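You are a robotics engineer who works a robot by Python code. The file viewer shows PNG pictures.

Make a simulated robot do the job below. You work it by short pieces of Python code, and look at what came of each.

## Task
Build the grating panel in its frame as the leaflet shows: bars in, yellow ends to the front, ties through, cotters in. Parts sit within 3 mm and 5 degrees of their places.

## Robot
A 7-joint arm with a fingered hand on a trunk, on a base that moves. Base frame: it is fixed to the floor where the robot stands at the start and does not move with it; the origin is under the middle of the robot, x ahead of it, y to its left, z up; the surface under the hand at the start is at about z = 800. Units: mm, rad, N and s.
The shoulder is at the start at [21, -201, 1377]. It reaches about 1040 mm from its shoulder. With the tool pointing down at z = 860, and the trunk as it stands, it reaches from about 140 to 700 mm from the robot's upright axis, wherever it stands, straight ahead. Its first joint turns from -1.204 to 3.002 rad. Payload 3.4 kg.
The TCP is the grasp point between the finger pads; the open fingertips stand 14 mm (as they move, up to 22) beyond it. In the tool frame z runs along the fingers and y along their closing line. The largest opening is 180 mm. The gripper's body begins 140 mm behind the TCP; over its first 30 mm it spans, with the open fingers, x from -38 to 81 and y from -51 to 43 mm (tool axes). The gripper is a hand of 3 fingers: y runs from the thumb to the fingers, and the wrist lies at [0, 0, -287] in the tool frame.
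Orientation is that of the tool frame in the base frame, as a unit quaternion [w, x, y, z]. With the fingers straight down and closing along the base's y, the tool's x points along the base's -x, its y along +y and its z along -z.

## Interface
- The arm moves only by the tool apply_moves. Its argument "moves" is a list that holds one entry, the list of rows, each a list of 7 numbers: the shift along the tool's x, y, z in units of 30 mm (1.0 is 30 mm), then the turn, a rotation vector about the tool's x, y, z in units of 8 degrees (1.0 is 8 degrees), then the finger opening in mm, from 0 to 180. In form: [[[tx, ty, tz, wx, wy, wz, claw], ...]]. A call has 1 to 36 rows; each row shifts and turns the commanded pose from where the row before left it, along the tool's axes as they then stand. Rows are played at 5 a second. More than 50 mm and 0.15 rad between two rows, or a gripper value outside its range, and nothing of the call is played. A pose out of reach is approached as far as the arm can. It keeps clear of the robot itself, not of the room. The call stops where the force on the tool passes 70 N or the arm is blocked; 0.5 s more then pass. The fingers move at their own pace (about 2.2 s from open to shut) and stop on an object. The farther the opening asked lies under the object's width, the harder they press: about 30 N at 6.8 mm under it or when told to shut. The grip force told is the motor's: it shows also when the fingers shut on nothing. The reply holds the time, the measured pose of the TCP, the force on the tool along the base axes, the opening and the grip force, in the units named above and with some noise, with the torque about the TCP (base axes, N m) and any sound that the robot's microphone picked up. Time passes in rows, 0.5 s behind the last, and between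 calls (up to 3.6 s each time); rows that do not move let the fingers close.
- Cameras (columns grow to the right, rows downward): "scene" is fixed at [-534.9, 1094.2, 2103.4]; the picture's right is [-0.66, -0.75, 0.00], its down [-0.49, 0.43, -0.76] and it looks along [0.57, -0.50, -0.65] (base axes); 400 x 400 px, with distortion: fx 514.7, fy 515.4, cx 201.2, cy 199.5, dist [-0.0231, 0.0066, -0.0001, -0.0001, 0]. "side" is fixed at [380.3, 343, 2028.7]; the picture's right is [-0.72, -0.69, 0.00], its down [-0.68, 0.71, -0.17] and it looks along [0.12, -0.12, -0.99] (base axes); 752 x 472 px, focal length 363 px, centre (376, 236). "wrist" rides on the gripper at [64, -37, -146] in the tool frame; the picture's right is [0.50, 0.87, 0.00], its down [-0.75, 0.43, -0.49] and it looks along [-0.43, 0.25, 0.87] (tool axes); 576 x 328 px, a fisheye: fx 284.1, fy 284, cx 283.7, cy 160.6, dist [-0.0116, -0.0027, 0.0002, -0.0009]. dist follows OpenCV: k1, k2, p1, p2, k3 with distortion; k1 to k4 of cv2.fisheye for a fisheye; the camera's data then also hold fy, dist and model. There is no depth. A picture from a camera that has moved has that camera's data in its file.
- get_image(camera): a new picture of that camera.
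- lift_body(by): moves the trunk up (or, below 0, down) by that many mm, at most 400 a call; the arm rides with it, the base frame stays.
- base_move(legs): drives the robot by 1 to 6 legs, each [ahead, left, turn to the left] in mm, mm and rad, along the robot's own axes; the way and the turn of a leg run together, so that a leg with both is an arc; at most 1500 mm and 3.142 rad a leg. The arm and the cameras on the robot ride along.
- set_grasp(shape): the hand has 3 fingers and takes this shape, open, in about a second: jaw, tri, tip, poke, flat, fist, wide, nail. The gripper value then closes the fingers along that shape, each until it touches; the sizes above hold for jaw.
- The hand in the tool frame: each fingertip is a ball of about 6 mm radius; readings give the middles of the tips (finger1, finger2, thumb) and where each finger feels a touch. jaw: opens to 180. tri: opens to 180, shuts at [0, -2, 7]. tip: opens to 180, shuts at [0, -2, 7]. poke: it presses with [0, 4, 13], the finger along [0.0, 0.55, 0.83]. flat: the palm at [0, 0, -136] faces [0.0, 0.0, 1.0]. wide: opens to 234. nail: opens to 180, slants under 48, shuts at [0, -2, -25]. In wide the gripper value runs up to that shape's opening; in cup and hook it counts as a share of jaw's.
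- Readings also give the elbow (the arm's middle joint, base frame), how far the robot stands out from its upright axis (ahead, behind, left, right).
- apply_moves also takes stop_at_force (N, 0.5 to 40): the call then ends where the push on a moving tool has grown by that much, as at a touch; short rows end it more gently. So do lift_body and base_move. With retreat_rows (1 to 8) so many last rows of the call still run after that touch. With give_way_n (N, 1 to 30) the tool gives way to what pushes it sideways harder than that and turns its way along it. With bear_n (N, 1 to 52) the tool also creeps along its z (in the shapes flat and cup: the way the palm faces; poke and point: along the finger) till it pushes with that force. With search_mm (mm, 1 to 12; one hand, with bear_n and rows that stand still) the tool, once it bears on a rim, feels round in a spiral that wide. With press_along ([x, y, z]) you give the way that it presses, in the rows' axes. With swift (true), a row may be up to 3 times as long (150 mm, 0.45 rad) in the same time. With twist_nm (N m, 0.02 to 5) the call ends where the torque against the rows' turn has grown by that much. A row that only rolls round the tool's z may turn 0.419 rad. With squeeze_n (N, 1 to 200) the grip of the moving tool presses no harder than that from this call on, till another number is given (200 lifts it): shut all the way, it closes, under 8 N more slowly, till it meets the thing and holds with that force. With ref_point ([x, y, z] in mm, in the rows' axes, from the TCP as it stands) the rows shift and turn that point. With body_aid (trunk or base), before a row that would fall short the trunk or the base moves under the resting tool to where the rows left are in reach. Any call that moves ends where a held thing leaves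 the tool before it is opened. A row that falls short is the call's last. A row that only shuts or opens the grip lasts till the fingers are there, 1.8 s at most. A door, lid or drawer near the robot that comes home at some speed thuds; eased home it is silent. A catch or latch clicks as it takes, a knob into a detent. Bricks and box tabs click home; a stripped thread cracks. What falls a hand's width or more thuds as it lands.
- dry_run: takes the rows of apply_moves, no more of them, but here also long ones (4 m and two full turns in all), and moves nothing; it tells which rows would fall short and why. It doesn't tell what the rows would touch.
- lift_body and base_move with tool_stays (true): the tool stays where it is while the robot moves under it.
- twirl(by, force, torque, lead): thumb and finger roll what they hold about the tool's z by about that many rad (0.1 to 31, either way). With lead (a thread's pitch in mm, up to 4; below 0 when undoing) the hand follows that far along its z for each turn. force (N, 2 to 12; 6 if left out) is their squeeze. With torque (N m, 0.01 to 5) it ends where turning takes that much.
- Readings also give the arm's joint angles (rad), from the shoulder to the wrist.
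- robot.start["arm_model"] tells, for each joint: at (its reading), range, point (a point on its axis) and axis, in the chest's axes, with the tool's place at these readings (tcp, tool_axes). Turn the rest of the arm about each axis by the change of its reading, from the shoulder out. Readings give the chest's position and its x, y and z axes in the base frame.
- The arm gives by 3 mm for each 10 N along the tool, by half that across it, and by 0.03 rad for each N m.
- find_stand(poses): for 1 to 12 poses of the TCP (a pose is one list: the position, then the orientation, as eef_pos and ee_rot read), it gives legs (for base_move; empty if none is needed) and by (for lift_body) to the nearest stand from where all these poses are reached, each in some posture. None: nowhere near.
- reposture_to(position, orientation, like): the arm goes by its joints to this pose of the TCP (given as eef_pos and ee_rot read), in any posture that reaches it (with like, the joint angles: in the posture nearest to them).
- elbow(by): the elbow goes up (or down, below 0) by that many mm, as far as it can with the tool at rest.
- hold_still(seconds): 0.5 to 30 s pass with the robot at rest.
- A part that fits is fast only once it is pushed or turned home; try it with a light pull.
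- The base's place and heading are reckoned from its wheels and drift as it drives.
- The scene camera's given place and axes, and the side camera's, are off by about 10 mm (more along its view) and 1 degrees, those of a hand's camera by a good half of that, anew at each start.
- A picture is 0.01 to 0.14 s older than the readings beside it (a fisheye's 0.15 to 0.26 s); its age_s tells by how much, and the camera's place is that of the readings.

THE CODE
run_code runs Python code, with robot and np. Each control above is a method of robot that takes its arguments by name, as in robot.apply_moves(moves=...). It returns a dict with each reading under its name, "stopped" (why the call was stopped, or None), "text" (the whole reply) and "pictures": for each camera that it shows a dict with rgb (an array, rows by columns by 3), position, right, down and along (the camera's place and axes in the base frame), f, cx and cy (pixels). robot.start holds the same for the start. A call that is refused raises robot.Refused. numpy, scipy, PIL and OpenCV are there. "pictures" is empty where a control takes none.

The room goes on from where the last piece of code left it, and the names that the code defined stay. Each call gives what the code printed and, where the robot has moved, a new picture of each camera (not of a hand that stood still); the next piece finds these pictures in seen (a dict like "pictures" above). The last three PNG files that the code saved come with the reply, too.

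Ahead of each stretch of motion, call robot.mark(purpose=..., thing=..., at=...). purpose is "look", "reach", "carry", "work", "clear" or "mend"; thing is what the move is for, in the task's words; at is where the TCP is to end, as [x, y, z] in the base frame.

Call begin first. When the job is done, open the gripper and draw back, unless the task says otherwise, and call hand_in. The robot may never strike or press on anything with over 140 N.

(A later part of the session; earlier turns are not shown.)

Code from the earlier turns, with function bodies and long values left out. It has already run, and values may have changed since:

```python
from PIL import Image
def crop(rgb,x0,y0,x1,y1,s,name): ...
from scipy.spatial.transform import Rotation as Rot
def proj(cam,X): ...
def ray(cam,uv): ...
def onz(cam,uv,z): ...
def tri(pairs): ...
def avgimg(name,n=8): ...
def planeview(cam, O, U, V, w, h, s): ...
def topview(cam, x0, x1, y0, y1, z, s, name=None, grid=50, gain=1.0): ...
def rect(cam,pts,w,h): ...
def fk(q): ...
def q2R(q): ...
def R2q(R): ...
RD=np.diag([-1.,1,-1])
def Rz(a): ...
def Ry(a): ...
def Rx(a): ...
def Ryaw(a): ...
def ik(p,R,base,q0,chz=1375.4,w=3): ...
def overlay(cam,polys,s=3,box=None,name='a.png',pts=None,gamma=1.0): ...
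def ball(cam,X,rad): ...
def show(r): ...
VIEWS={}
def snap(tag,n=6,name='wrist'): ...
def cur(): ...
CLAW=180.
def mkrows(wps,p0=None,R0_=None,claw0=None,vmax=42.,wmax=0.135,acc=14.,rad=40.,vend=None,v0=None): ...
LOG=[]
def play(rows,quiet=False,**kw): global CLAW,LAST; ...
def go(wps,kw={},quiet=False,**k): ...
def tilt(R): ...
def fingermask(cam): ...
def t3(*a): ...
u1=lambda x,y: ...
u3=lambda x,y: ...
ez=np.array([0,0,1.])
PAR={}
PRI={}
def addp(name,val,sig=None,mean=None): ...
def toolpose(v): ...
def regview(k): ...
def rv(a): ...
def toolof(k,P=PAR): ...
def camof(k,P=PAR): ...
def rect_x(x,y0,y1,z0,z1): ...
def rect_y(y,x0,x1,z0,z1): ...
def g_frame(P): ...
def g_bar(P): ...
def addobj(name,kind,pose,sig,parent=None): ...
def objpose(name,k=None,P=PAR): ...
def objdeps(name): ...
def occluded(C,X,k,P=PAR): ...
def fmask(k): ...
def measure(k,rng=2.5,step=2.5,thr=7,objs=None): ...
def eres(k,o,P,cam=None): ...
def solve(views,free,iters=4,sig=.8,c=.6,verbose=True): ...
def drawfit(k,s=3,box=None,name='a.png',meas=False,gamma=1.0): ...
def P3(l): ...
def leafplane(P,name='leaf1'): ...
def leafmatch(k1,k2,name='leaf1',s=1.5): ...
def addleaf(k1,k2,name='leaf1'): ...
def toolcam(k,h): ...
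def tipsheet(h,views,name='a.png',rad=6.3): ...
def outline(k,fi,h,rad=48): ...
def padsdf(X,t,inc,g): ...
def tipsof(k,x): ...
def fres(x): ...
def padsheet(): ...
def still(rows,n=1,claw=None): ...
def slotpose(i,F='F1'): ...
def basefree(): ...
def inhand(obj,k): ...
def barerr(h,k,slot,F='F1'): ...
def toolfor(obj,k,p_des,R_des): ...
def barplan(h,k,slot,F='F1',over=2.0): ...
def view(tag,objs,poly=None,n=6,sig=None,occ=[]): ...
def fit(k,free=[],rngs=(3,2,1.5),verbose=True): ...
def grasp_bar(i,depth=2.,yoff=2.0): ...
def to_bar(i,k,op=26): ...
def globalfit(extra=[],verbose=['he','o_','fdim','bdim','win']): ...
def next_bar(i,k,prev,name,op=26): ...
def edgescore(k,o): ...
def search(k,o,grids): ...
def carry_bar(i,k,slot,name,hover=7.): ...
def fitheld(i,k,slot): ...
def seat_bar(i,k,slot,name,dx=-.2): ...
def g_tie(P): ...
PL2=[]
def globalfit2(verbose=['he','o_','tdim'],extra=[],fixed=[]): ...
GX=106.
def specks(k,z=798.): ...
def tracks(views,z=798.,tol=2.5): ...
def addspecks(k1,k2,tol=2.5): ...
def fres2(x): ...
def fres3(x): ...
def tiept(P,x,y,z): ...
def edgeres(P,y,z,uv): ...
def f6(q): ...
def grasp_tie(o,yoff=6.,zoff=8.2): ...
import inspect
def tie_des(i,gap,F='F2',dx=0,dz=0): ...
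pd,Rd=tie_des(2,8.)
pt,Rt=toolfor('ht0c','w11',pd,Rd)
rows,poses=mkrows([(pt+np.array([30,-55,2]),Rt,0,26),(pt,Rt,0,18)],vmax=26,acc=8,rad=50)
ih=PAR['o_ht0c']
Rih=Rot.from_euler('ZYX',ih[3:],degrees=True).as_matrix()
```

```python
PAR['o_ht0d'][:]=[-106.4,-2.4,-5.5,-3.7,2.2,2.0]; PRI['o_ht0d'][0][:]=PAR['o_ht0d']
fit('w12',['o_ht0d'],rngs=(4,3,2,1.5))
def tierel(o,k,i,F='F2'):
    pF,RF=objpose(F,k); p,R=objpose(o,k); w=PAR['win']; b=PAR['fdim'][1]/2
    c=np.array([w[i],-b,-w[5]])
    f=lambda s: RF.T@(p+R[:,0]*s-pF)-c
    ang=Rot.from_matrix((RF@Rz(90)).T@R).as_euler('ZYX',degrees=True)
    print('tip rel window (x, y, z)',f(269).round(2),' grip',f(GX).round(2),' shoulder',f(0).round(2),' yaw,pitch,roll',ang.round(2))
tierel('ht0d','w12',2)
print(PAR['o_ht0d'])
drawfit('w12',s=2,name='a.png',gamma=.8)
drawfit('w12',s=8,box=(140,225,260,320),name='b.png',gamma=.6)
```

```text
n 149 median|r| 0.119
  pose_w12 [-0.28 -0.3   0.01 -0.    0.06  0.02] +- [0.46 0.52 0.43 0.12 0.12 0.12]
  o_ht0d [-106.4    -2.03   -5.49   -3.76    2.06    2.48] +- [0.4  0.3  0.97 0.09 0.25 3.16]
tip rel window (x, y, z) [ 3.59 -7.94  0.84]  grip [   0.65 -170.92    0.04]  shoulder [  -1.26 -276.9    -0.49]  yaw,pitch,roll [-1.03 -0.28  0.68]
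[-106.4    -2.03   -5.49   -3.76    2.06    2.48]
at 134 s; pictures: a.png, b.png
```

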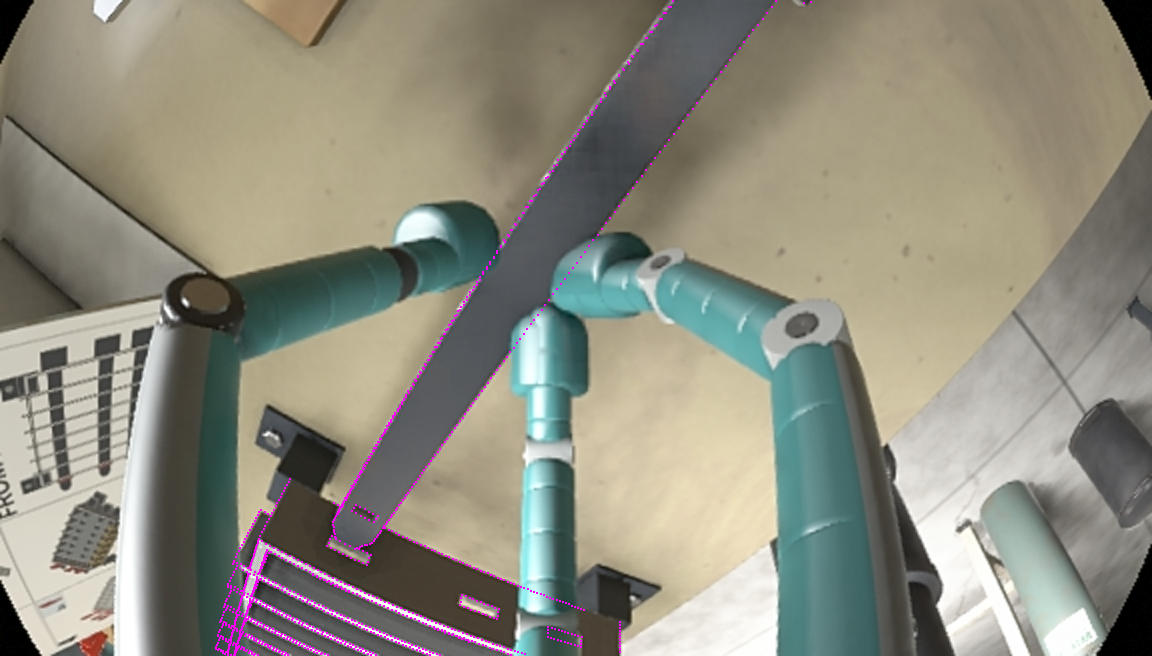

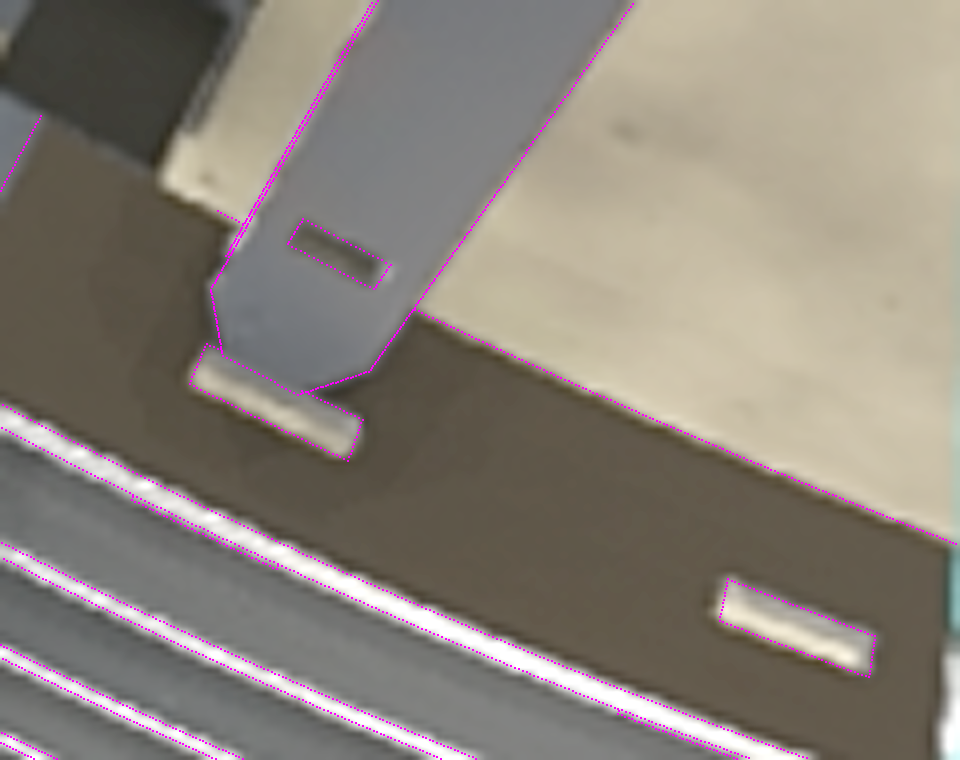

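```python
k='w12'; o='ht0d'
p0,R0=toolof(k)
pa,Ra=toolfor(o,k,*tie_des(2,5.)); pb,Rb=toolfor(o,k,*tie_des(2,-24.))
rows,poses=mkrows([(pa,Ra,0,1.5),(pb,Rb,0,4)],p0,R0,vmax=5,wmax=.012,acc=1.5,rad=1.5)
print(len(rows)); print(np.round(rows,3))
robot.mark(purpose='work',thing='tie',at=[float(a) for a in pb])
r=play(still(rows,2),stop_at_force=4)
addobj('ht0e','tie',PAR['o_ht0d'].copy(),[1,1.5,1.0,2,2,3],'tool')
W=view('w13',['F2']+PL2+['ht0e'],poly=0)
fit('w13',['o_ht0e']); tierel('ht0e','w13',2)
drawfit('w13',s=8,box=(140,215,260,310),name='b.png',gamma=.6)
```

```text
16
[[-0.01  0.    0.    0.01  0.01 -0.02  0.  ]
 [-0.01  0.    0.    0.01  0.01 -0.02  0.  ]
 [-0.01  0.    0.    0.01  0.01 -0.02  0.  ]
 [-0.01  0.    0.    0.01  0.01 -0.02  0.  ]
 [-0.01  0.    0.    0.01  0.01 -0.02  0.  ]
 [-0.02  0.    0.    0.01  0.01 -0.02  0.  ]
 [-0.03  0.    0.    0.01  0.   -0.01  0.  ]
 [-0.08 -0.01  0.    0.    0.    0.    0.  ]
 [-0.12 -0.01  0.    0.    0.    0.    0.  ]
 [-0.12 -0.01  0.01  0.    0.    0.    0.  ]
 [-0.12 -0.01  0.01  0.    0.    0.    0.  ]
 [-0.12 -0.01  0.01  0.    0.    0.    0.  ]
 [-0.12 -0.01  0.01  0.    0.    0.    0.  ]
 [-0.12 -0.01  0.    0.    0.    0.    0.  ]
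 [-0.08 -0.01  0.    0.    0.    0.    0.  ]
 [-0.04 -0.    0.    0.    0.    0.    0.  ]]
clock: 136.9
eef_pos: [494.7, -155.1, 863.5]
ee_rot: [-0.029, 0.737, -0.675, 0.003]
force: [0.3, -1.1, -2.5]
torque: [-0.01, 0.02, -0.02]
gripper_width: 18.6
grip_force: 5.8
fingertips: [[4.4, 5.5, 8.0], [-9.5, 5.2, 5.6], [-0.2, -22.9, 7.8]]
touch: [[3.8, 0.5, 8.4], [-8.4, -0.2, 6.4], [0.0, -18.9, 8.3]]
joint angles: [0.866, 0.817, -1.279, 1.908, -2.114, 1.445, 0.948]
joints allow a turn about the tool's z of: [2.793, -4.189]
robot x, y, heading: [90.3, -21.7, -0.008]
chest position: [95.1, -29.5, 1376.2]
stopped in row 11: the force on the tool changed by as much as was asked; the commanded pose now lies on the row's line, as far along as the tool got
n 147 median|r| 0.1
  pose_w13 [-0.62  0.01  0.22  0.02  0.09  0.03] +- [0.47 0.52 0.42 0.13 0.12 0.11]
  o_ht0e [-106.46   -2.42   -5.69   -3.56    2.45    2.42] +- [0.96 0.29 0.96 0.1  0.29 2.6 ]
tip rel window (x, y, z) [-1.13  1.15 -1.84]  grip [  -0.85 -161.85   -1.1 ]  shoulder [  -0.68 -267.85   -0.63]  yaw,pitch,roll [0.1  0.26 0.04]
at 137 s; pictures: scene, wrist, side, b.png
```

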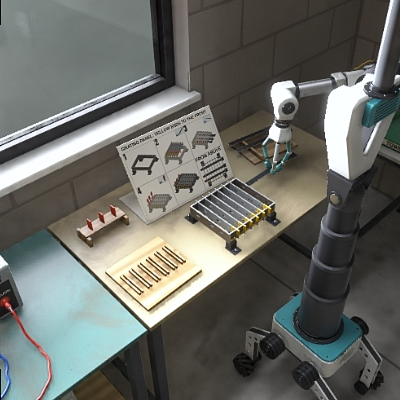

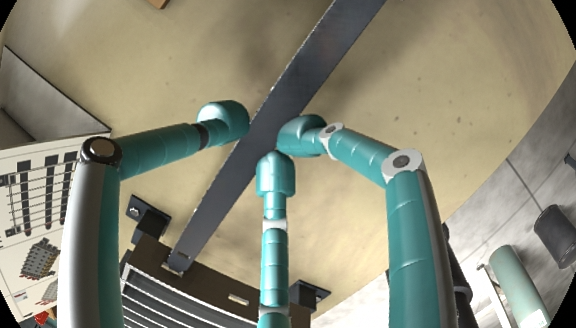

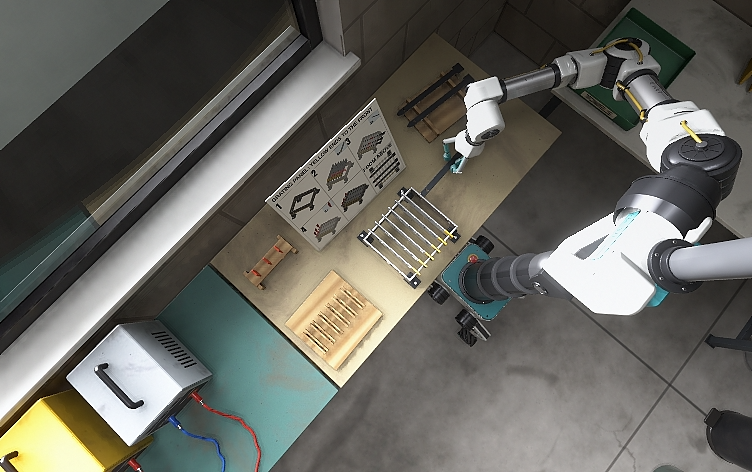

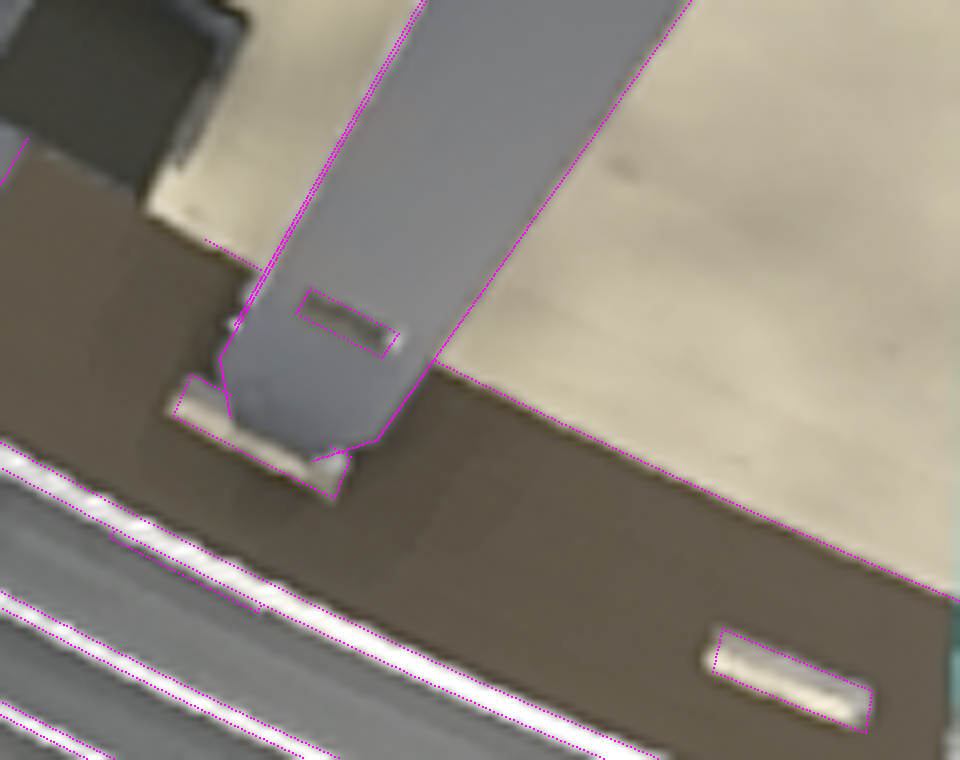

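```python
def shiftrow(d,R=None,w=(0,0,0),claw=None):
    R=cur()[1] if R is None else R
    return [float(a) for a in np.r_[R.T@np.array(d,float)/30,R.T@np.array(w,float)/8,CLAW if claw is None else claw]]
robot.mark(purpose='mend',thing='tie',at=[495.4,-156.3,865.1])
r=play(still([shiftrow([.35,-1.0,.6]),shiftrow([.35,-.2,.9])],1))
addobj('ht0f','tie',PAR['o_ht0e']+[-.8,0,0,0,0,0],[1,1.5,1.0,2,2,3],'tool')
W=view('w14',['F2']+PL2+['ht0f'],poly=0)
fit('w14',['o_ht0f']); tierel('ht0f','w14',2)
drawfit('w14',s=8,box=(140,215,260,310),name='b.png',gamma=.6)
```

```text
clock: 137.6
eef_pos: [496.3, -156.7, 866.0]
ee_rot: [-0.029, 0.737, -0.675, 0.003]
force: [-0.6, -0.2, -3.8]
torque: [-0.01, 0.04, -0.01]
gripper_width: 18.6
grip_force: 5.8
fingertips: [[4.4, 5.5, 8.0], [-9.5, 5.2, 5.6], [-0.2, -22.9, 7.8]]
touch: [[4.3, 0.2, 8.0], [-8.8, 0.3, 6.1], [-0.4, -19.2, 8.2]]
joint angles: [0.867, 0.82, -1.278, 1.908, -2.11, 1.443, 0.942]
joints allow a turn about the tool's z of: [2.793, -4.189]
robot x, y, heading: [90.3, -21.7, -0.008]
chest position: [95.0, -29.1, 1376.2]
n 147 median|r| 0.102
  pose_w14 [-0.71 -0.04 -0.48 -0.03  0.09  0.03] +- [0.48 0.52 0.42 0.13 0.12 0.11]
  o_ht0f [-107.25   -2.58   -5.65   -3.48    2.38    2.42] +- [0.94 0.3  0.96 0.09 0.26 2.67]
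tip rel window (x, y, z) [-0.34 -1.01 -0.17]  grip [   0.26 -164.01    0.46]  shoulder [   0.64 -270.01    0.87]  yaw,pitch,roll [0.21 0.22 0.03]
at 138 s; pictures: scene, wrist, side, b.png
```

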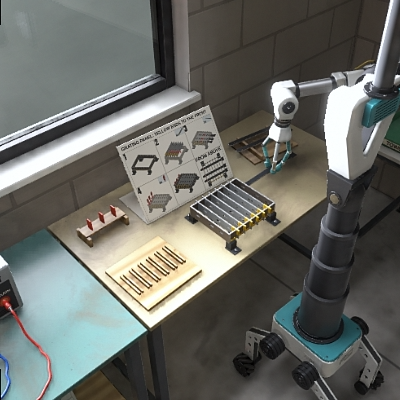

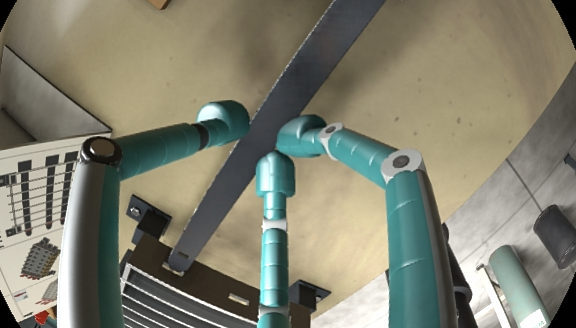

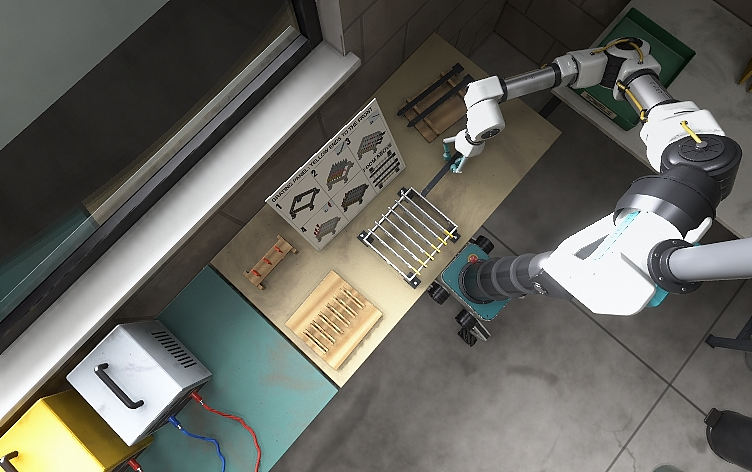

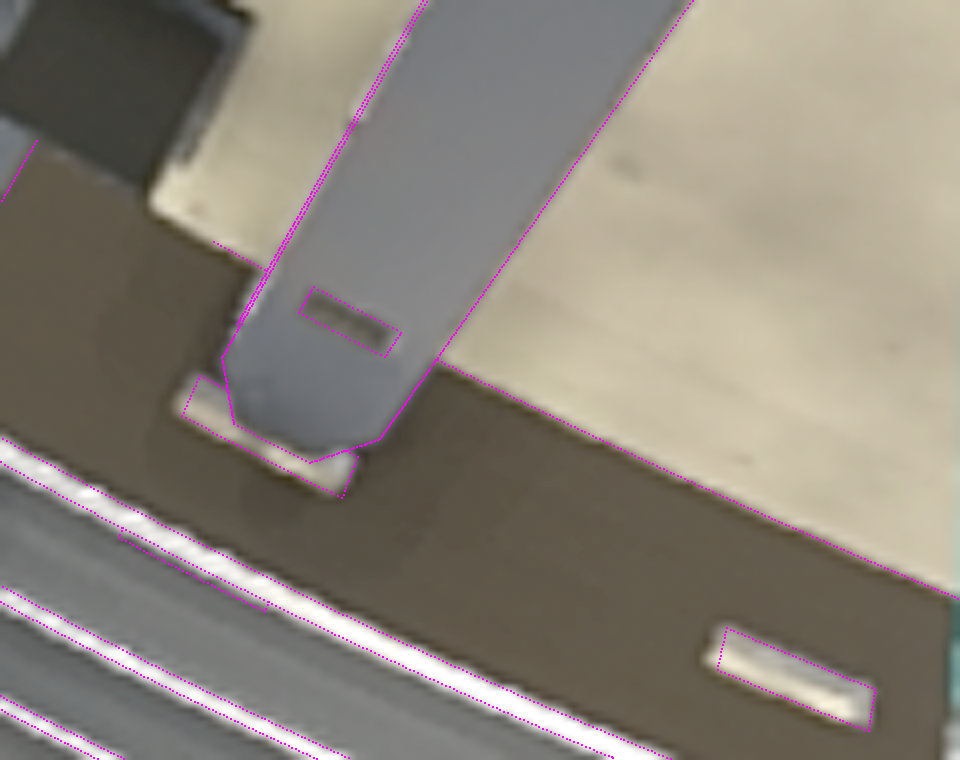

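```python
pF,RF=objpose('F2'); uy=RF[:,1]; ux=RF[:,0]
steps=[1.5,2,2.5,3,4,4,4,3,2]
rows=[shiftrow(uy*s+ez*(.15 if i<2 else 0)) for i,s in enumerate(steps)]
robot.mark(purpose='work',thing='tie',at=[float(a) for a in cur()[0]+uy*sum(steps)])
r=play(still(rows,1),stop_at_force=4)
addobj('ht0g','tie',PAR['o_ht0f'].copy(),[1,1.5,1.0,2,2,3],'tool')
W=view('w15',['F2']+PL2+['ht0g'],poly=0)
fit('w15',['o_ht0g']); tierel('ht0g','w15',2)
drawfit('w15',s=8,box=(140,215,260,310),name='b.png',gamma=.6)
```

```text
clock: 139.9
eef_pos: [494.6, -131.3, 868.5]
ee_rot: [-0.029, 0.737, -0.675, 0.003]
force: [0.4, 0.1, -3.0]
torque: [0.0, -0.01, -0.02]
gripper_width: 21.0
grip_force: 5.4
fingertips: [[2.2, 4.7, 7.1], [-10.3, 4.4, 5.9], [-0.2, -22.8, 6.6]]
touch: [[3.1, 0.3, 7.1], [-9.2, 0.0, 5.4], [0.2, -19.1, 7.4]]
joint angles: [0.873, 0.759, -1.283, 1.899, -2.129, 1.473, 0.984]
joints allow a turn about the tool's z of: [2.618, -4.189]
robot x, y, heading: [90.3, -21.7, -0.008]
chest position: [95.5, -27.9, 1374.9]
n 183 median|r| 0.119
  pose_w15 [-0.15 -0.66 -0.76 -0.05  0.09 -0.02] +- [0.42 0.42 0.39 0.12 0.11 0.11]
  o_ht0g [-107.25   -1.81   -5.57   -3.89    2.32    2.49] +- [0.99 0.31 0.98 0.11 0.31 2.91]
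tip rel window (x, y, z) [ 1.03 23.52  1.25]  grip [   0.24 -139.48    1.77]  shoulder [  -0.27 -245.47    2.11]  yaw,pitch,roll [-0.28  0.18  0.12]
at 140 s; pictures: scene, wrist, side, b.png
```

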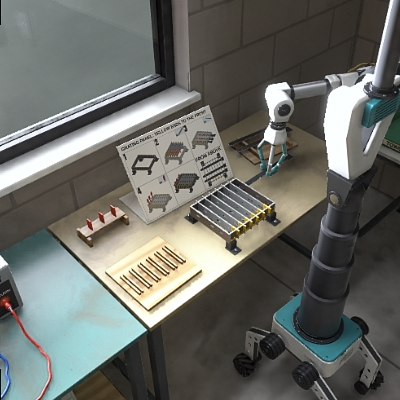

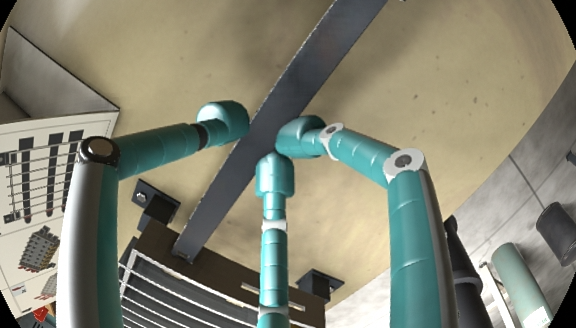

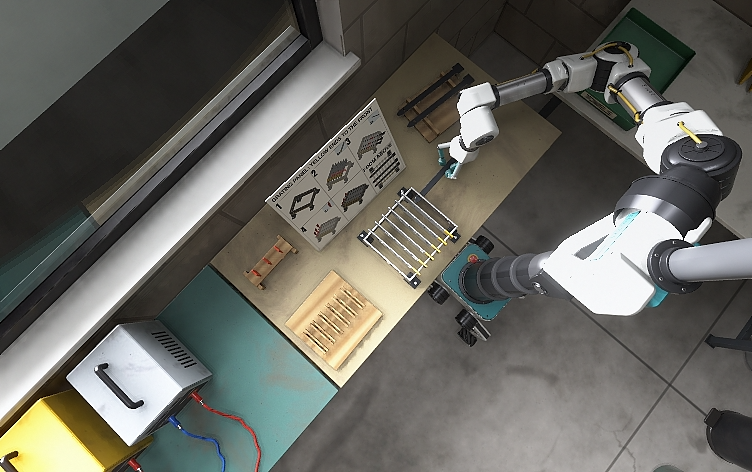

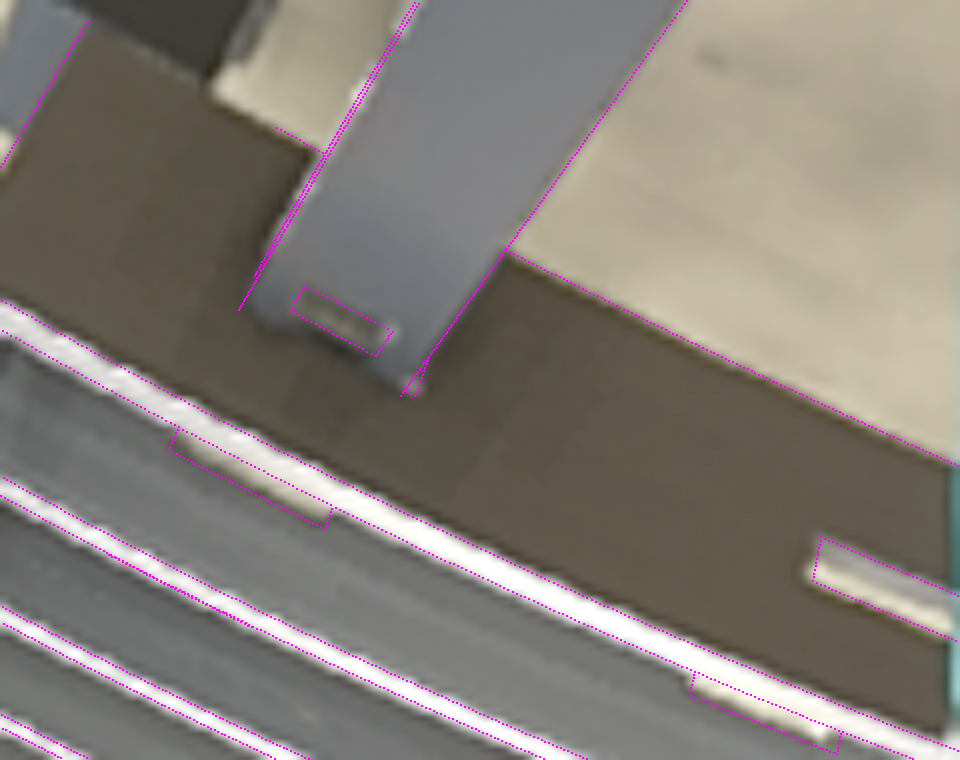

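```python
steps=[2,3,4,4,5,5,5,5,5,5,5,5,5,5,5,5,5,5,5,4,4,3]
print(sum(steps))
rows=[shiftrow(uy*s-ez*(.5 if i<3 else 0)-ux*(.15 if i<3 else 0)) for i,s in enumerate(steps)]
robot.mark(purpose='work',thing='tie',at=[float(a) for a in cur()[0]+uy*sum(steps)])
r=play(still(rows,1),stop_at_force=5)
addobj('ht0h','tie',PAR['o_ht0g'].copy(),[2,1.5,1.0,2,2,3],'tool')
W=view('w16',['F2']+PL2+['ht0h'],poly=0)
fit('w16',['o_ht0h']); tierel('ht0h','w16',2)
drawfit('w16',s=3,box=(60,60,380,328),name='b.png',gamma=.7)
```

```text
99
clock: 144.8
eef_pos: [492.9, -32.7, 865.4]
ee_rot: [-0.028, 0.738, -0.674, 0.006]
force: [-0.5, 0.6, -3.4]
torque: [-0.02, 0.02, -0.02]
gripper_width: 21.0
grip_force: 6.0
fingertips: [[2.2, 4.7, 7.1], [-10.3, 4.4, 5.9], [-0.2, -22.8, 6.6]]
touch: [[3.0, 1.6, 7.2], [-9.0, -0.3, 6.2], [-0.6, -18.6, 7.3]]
joint angles: [0.887, 0.508, -1.311, 1.813, -2.201, 1.562, 1.117]
joints allow a turn about the tool's z of: [2.443, -4.363]
robot x, y, heading: [90.3, -21.7, -0.008]
chest position: [94.8, -25.8, 1375.6]
n 454 median|r| 0.123
  pose_w16 [-1.34 -0.44 -0.55  0.01  0.16 -0.19] +- [0.2  0.21 0.26 0.07 0.08 0.08]
  o_ht0h [-107.25   -2.25   -5.51   -4.07    1.18    2.99] +- [1.9  0.33 0.97 0.16 0.43 2.75]
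tip rel window (x, y, z) [  1.68 123.19   3.68]  grip [  0.48 -39.79   1.56]  shoulder [  -0.31 -145.78    0.17]  yaw,pitch,roll [-0.42 -0.75  0.47]
at 145 s; pictures: scene, wrist, side, b.png
```

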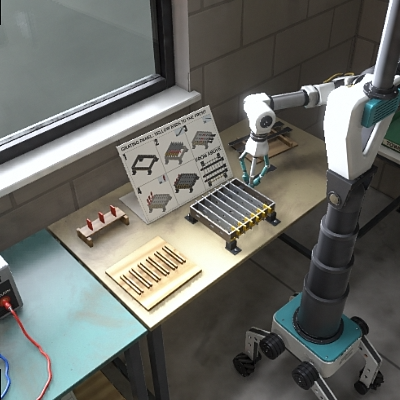

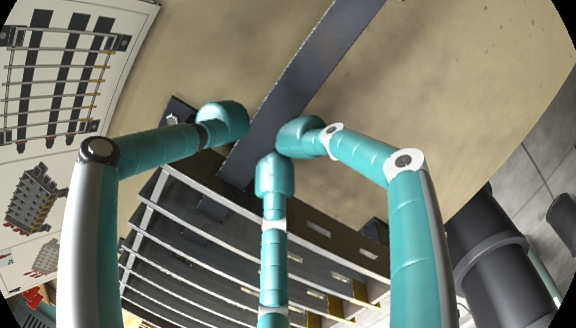

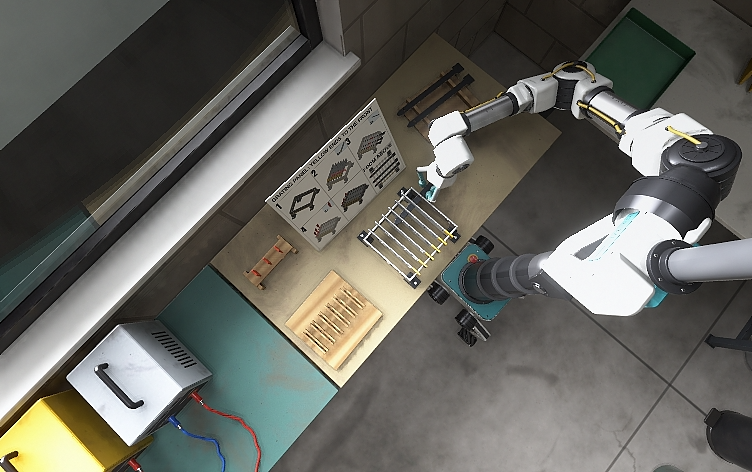

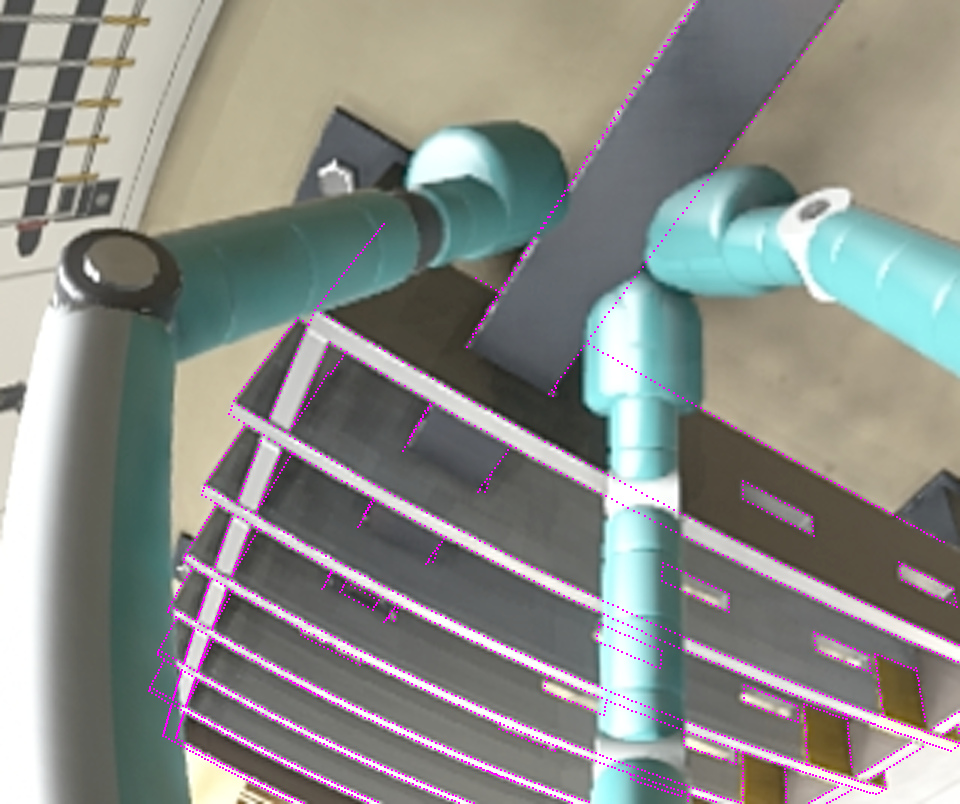

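```python
def fpt(x,y,z,F='F2'):
    pF,RF=objpose(F); return pF+RF@np.array([x,y,z])
YW=-PAR['fdim'][1]/2; WZ=-PAR['win'][5]
Rp=Ryaw(90+PAR['o_F2'][3])
def pushpose(i,yball,dz):   # leading ball at frame (win x, wall+yball, window z+dz)
    return fpt(PAR['win'][i],YW+yball,WZ+dz)-Rp@np.array([-6,3,6.8])
p0,R0=cur()
pe=pushpose(2,-145.8-29.6-6-9,-1.8)
p1=p0+ux*2.5-uy*12+ez*12
p2=np.r_[(pe+uy*14)[:2],p0[2]+13]
wps=[(p1,None,42,14),(p0+ux*4-uy*60+ez*14,Rp,30),(p2,Rp,0),(pe-uy*1+ez*9,Rp,0,14),(pe,Rp,0,10)]
rows,poses=mkrows(wps,p0,R0,42,vmax=36,acc=12,rad=14)
rows=[[0,0,0,0,0,0,42]]+rows
for (p,R),rw in zip(poses,rows[1:]): print(np.round(RF.T@(p-fpt(PAR['win'][2],YW,WZ)),1),round(rw[6]))
print(pe)
```

```text
[ -7.6 -46.7  17. ] 42
[ -6.3 -59.3  22. ] 40
[ -5.6 -83.4  23. ] 34
[  -3.4 -116.3   23.5] 24
[  -0.2 -149.4   23.1] 12
[   2.2 -173.7   22.8] 3
[   3.  -187.6   19.5] 0
[   3.  -196.6   12.7] 0
[   3.  -196.4    5. ] 0
[ 508.7  -189.51  860.75]
at 145 s; pictures: none, as the robot has not moved
```

```python
robot.mark(purpose='reach',thing='tie head',at=[float(a) for a in pe])
r=play(still(rows,2))
addobj('t0','tie',[PAR['win'][2],YW-145.8,WZ-2.2,90,-.6,0],[1,3,1,.6,.6,2],'F2')
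W=view('w17',['F2']+PL2+['t0'],poly=0)
fit('w17',['o_t0'],rngs=(4,3,2,1.5)); tierel('t0','w17',2)
drawfit('w17',s=4,box=(120,70,380,328),name='b.png',gamma=.7)
```

```text
clock: 148.4
eef_pos: [508.3, -187.9, 858.5]
ee_rot: [-0.002, 0.716, -0.699, -0.003]
force: [-0.1, 0.4, 0.9]
mean force: [-0.16, 0.31, 0.15]
torque: [-0.03, 0.0, -0.02]
gripper_width: 0.0
grip_force: 6.0
fingertips: [[4.5, 3.4, 8.1], [-4.4, 3.6, 7.3], [-0.2, -3.9, 6.7]]
joint angles: [0.853, 0.84, -1.241, 1.829, -2.075, 1.466, 0.906]
joints allow a turn about the tool's z of: [2.618, -4.014]
robot x, y, heading: [90.3, -21.7, -0.008]
chest position: [93.9, -27.5, 1375.1]
n 103 median|r| 0.152
  pose_w17 [-0.78 -0.04 -0.15 -0.03  0.03  0.01] +- [0.42 0.61 0.46 0.12 0.13 0.12]
  o_t0 [  59.51 -262.94  -20.02   90.23   -0.81    1.08] +- [0.44 0.83 0.9  0.25 0.57 1.78]
tip rel window (x, y, z) [  0.28 123.15   1.53]  grip [  0.95 -39.83  -0.79]  shoulder [   1.38 -145.82   -2.29]  yaw,pitch,roll [ 0.23 -0.81  1.08]
at 148 s; pictures: scene, wrist, side, b.png
```

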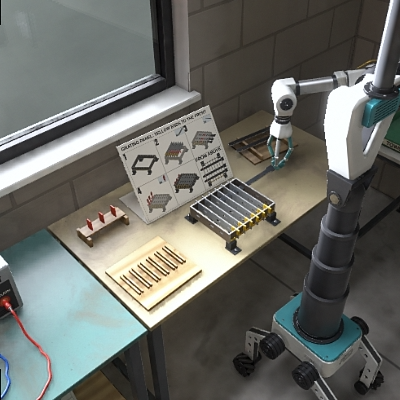

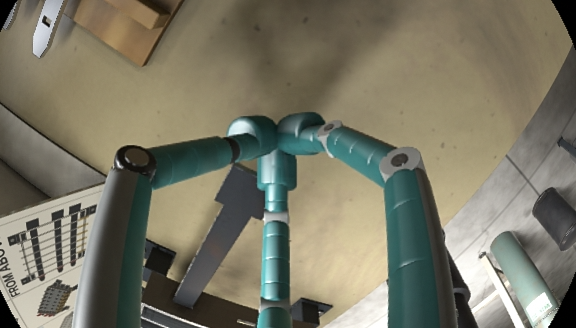

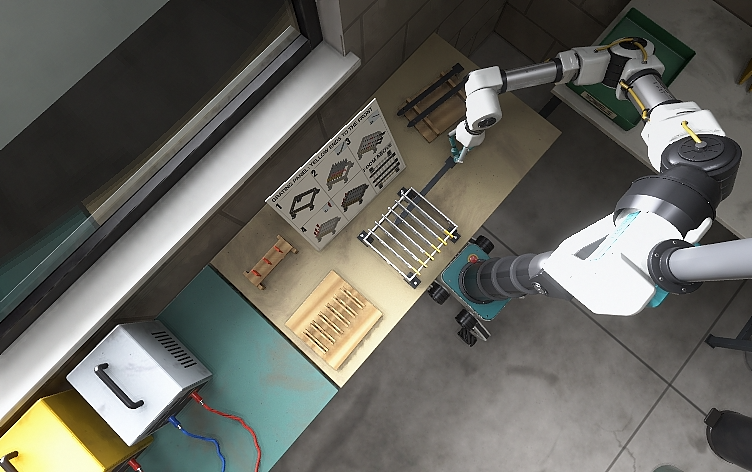

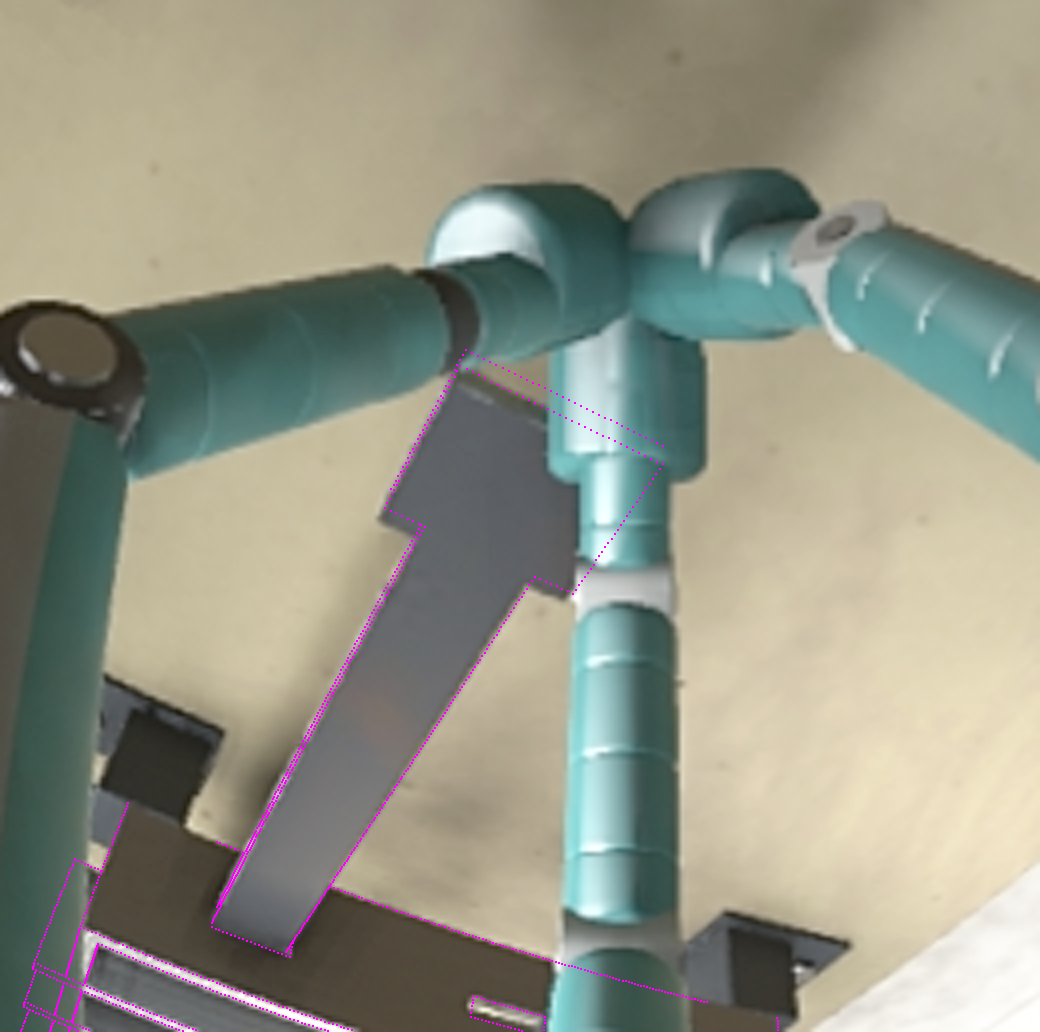

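```python
PAR['tdim'][1]=25.; PRI['tdim'][0][1]=25.
steps=[5]*30+[4,3,2,2,2,2]
rows=[shiftrow(uy*s+ez*(.04 if i<30 else 0)) for i,s in enumerate(steps)]
robot.mark(purpose='work',thing='tie',at=[float(a) for a in cur()[0]+uy*sum(steps)])
r=play(rows,stop_at_force=12)
print(RF.T@(cur()[0]-fpt(PAR['win'][2],YW,WZ)))
PAR['o_t0'][:]=[PAR['win'][2],YW-2,WZ-.6,90,0,0]; PRI['o_t0'][0][:]=PAR['o_t0']
W=view('w18',['F2']+PL2+['t0'],poly=0)
drawfit('w18',s=3,box=(60,60,380,328),name='b.png',gamma=.7)
```

```text
clock: 150.6
eef_pos: [508.8, -163.9, 859.0]
ee_rot: [0.002, 0.715, -0.699, 0.0]
force: [0.4, -6.1, 0.8]
torque: [0.0, 0.01, -0.01]
gripper_width: 0.0
grip_force: 6.6
fingertips: [[8.9, -2.9, 7.9], [6.1, 4.7, 3.7], [0.2, -2.9, 6.9]]
joint angles: [0.862, 0.771, -1.25, 1.819, -2.1, 1.508, 0.956]
joints allow a turn about the tool's z of: [2.618, -4.014]
robot x, y, heading: [88.8, -21.7, -0.003]
chest position: [96.0, -30.4, 1375.9]
stopped in row 8: the force on the tool changed by as much as was asked; the commanded pose now lies on the row's line, as far along as the tool got
[   3.71 -170.8     3.25]
at 151 s; pictures: scene, wrist, side, b.png
```

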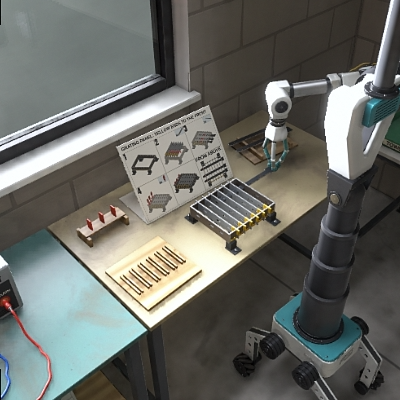

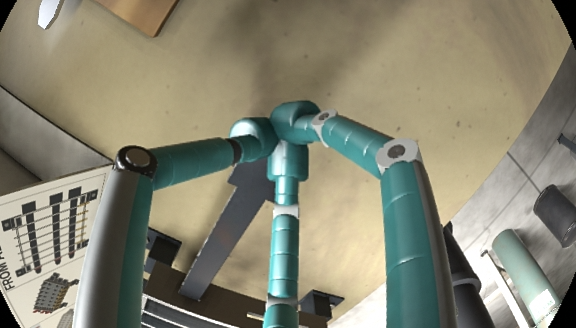

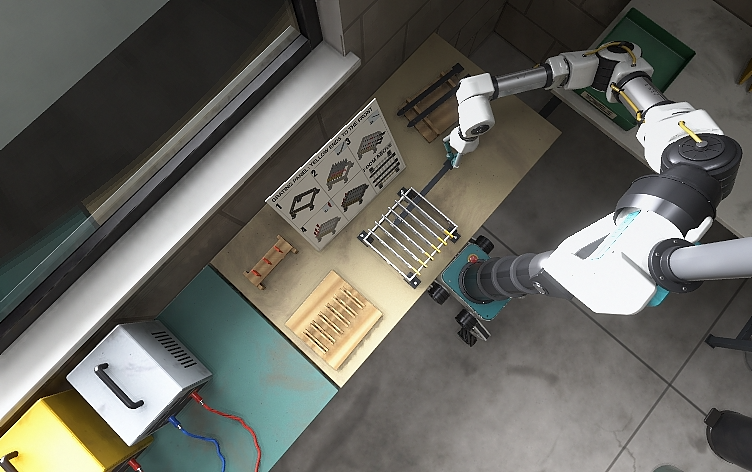

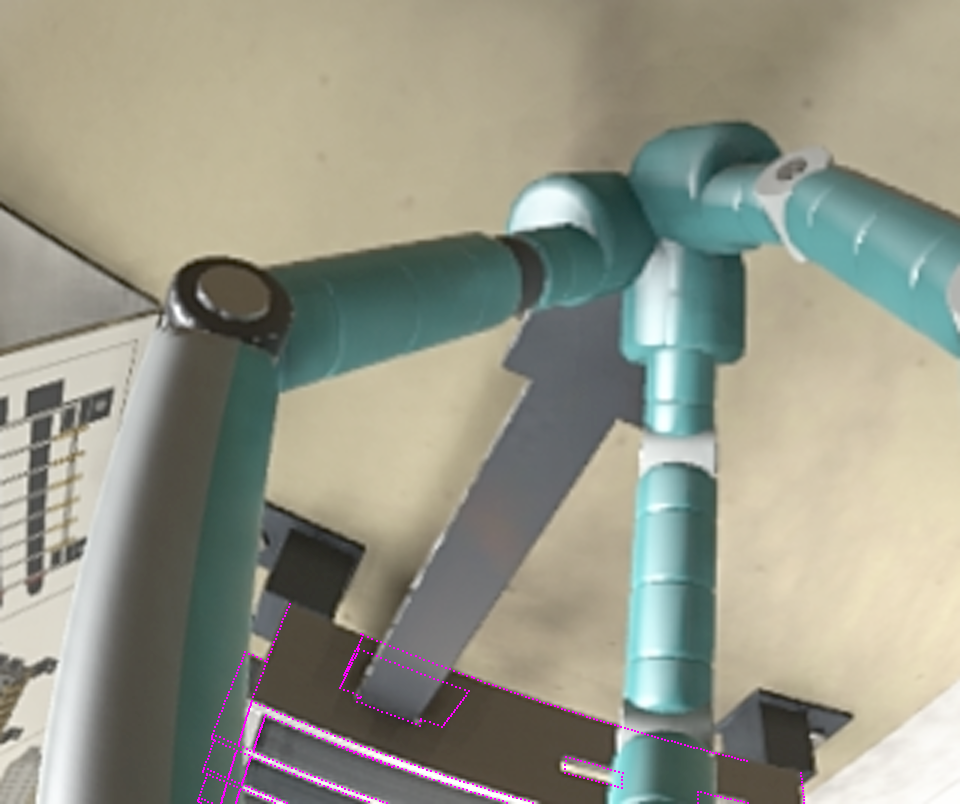

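```python
PAR['o_t0'][:]=[PAR['win'][2]+1.2,YW-138,WZ-2.2,90.2,-.8,0]; PRI['o_t0'][0][:]=PAR['o_t0']
PRI['pose_w18'][1][:]=[1.5,1.5,1,.3,.3,.3]
search('w18','t0',{1:np.arange(-8,8.1,1),0:np.arange(-2,2.1,1)})
fit('w18',['o_t0'],rngs=(4,3,2,1.5)); tierel('t0','w18',2)
drawfit('w18',s=4,box=(120,90,380,328),name='b.png',gamma=.7)
sd=avgimg('side',8); 
print(type(sd))
c=sd if isinstance(sd,dict) else None
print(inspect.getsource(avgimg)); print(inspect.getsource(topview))
```

```text
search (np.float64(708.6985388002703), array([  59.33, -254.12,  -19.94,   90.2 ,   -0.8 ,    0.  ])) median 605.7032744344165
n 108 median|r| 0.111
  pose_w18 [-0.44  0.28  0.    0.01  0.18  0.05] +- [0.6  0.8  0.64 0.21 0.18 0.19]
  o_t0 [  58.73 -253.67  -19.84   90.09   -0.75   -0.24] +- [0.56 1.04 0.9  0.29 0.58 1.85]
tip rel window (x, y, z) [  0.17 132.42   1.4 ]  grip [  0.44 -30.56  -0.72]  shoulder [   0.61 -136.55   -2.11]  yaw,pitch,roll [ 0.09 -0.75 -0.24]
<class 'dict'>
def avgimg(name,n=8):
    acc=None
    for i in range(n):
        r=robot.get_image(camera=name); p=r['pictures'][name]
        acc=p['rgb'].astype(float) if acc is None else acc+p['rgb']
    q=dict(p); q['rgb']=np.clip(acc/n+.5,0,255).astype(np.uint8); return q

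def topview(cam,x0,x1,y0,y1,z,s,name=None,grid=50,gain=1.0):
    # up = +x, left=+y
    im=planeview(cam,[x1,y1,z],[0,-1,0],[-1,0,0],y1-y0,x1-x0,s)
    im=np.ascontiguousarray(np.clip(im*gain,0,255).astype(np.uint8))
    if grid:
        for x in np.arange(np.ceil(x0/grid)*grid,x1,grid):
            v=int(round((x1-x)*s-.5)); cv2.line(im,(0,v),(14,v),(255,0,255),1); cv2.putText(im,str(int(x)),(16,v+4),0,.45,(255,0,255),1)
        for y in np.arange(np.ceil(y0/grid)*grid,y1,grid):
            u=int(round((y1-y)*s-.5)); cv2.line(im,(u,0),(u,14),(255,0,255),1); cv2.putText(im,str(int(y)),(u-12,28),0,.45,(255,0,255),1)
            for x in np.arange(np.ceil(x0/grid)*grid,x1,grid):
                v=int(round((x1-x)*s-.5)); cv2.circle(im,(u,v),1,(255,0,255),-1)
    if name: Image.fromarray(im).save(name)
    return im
at 151 s; pictures: b.png
```

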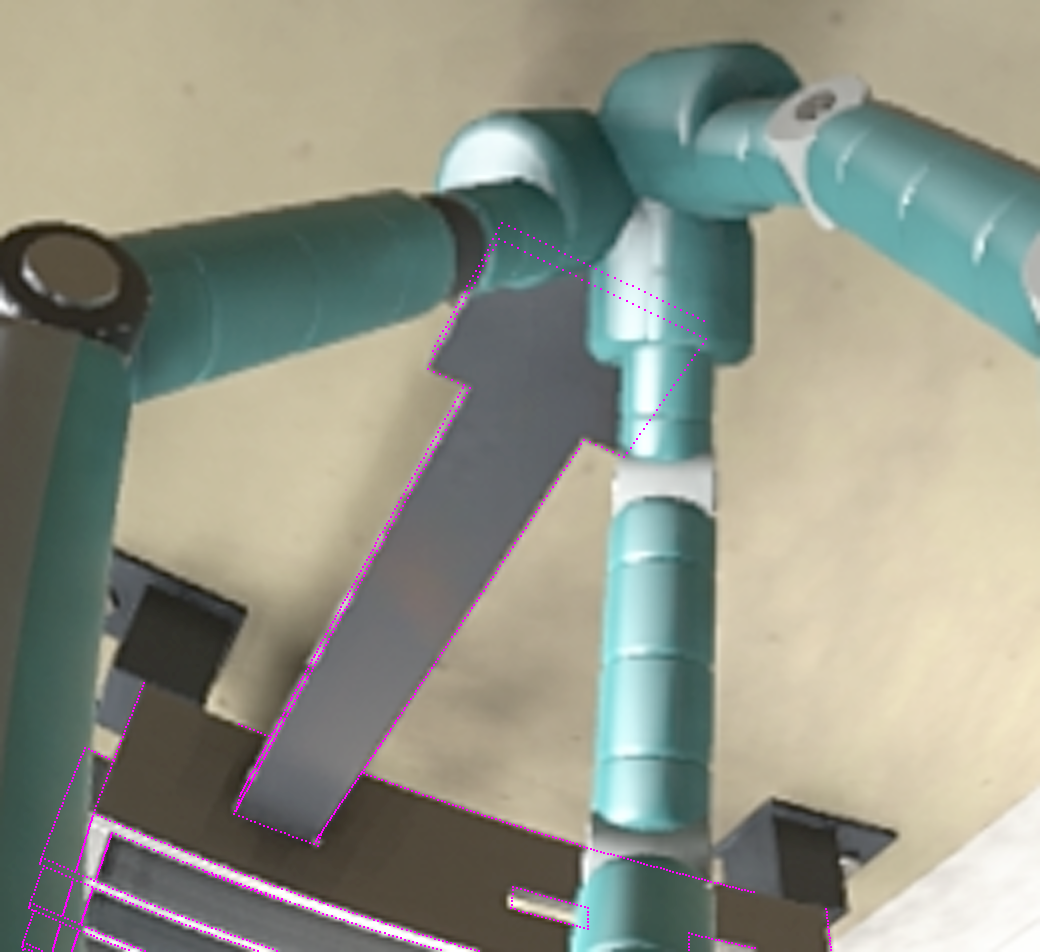

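```python
ims=[]
for k in ['w17','w18']:
    cam=camof(k); p,R=objpose('rt1'); u=proj(cam,(p+R[:,0]*255)[None])[0]; print(u, cam['position'].round())
    x0=int(max(0,u[0]-30)); y0=int(max(0,u[1]-35))
    ims.append(overlay(cam,[],10,(x0,y0,x0+56,y0+70),None,gamma=1.0))
Image.fromarray(np.hstack(ims)).save('a.png')
for k in VIEWS:
    if k.startswith('w'):
        cam=camof(k); out=[]
        for o in ['rt1','rt2']:
            p,R=objpose(o); X=p+R[:,0]*262; u=proj(cam,X[None])[0]; d=R.T@(cam['position']-X)
            out.append((u.round(),d.round()))
        print(k,out)
```

```text
[41.81 40.07] [ 541. -253.  997.]
[47.86 10.78] [ 542. -227.  997.]
w1 [(array([147., 199.]), array([-272.,   45.,  271.])), (array([111., 180.]), array([-271.,  102.,  271.]))]
w2 [(array([140., 237.]), array([-222.,   28.,  170.])), (array([ 90., 211.]), array([-222.,   85.,  170.]))]
w3 [(array([130., 254.]), array([-219.,   30.,  146.])), (array([ 78., 226.]), array([-219.,   86.,  146.]))]
w4 [(array([129., 255.]), array([-219.,   30.,  144.])), (array([ 77., 226.]), array([-219.,   87.,  144.]))]
w5 [(array([130., 255.]), array([-219.,   30.,  145.])), (array([ 77., 226.]), array([-219.,   86.,  145.]))]
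w6 [(array([130., 256.]), array([-220.,   30.,  144.])), (array([ 77., 227.]), array([-219.,   86.,  144.]))]
w7 [(array([122., 263.]), array([-220.,   33.,  134.])), (array([ 69., 233.]), array([-220.,   89.,  134.]))]
w8 [(array([129., 254.]), array([-222.,   33.,  145.])), (array([ 77., 227.]), array([-221.,   90.,  145.]))]
w9 [(array([129., 253.]), array([-222.,   33.,  146.])), (array([ 77., 226.]), array([-221.,   90.,  146.]))]
w10 [(array([139., 236.]), array([-222.,   33.,  170.])), (array([ 89., 210.]), array([-222.,   89.,  170.]))]
w11 [(array([139., 236.]), array([-222.,   33.,  171.])), (array([ 90., 210.]), array([-221.,   90.,  170.]))]
w12 [(array([53.,  0.]), array([-93., 163., 171.])), (array([ 24., -24.]), array([-93., 220., 171.]))]
w13 [(array([ 59., -15.]), array([-84., 167., 171.])), (array([ 30., -39.]), array([-84., 223., 171.]))]
w14 [(array([ 60., -13.]), array([-85., 166., 173.])), (array([ 31., -37.]), array([-85., 222., 172.]))]
w15 [(array([ 72., -41.]), array([-61., 169., 174.])), (array([ 42., -63.]), array([-60., 225., 173.]))]
w16 [(array([ 138., -153.]), array([ 38., 185., 172.])), (array([ 101., -161.]), array([ 39., 241., 171.]))]
w17 [(array([39., 48.]), array([-113.,  148.,  167.])), (array([ 7., 21.]), array([-112.,  204.,  166.]))]
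w18 [(array([45., 19.]), array([-87., 151., 167.])), (array([11., -5.]), array([-87., 207., 166.]))]
at 151 s; pictures: a.png
```

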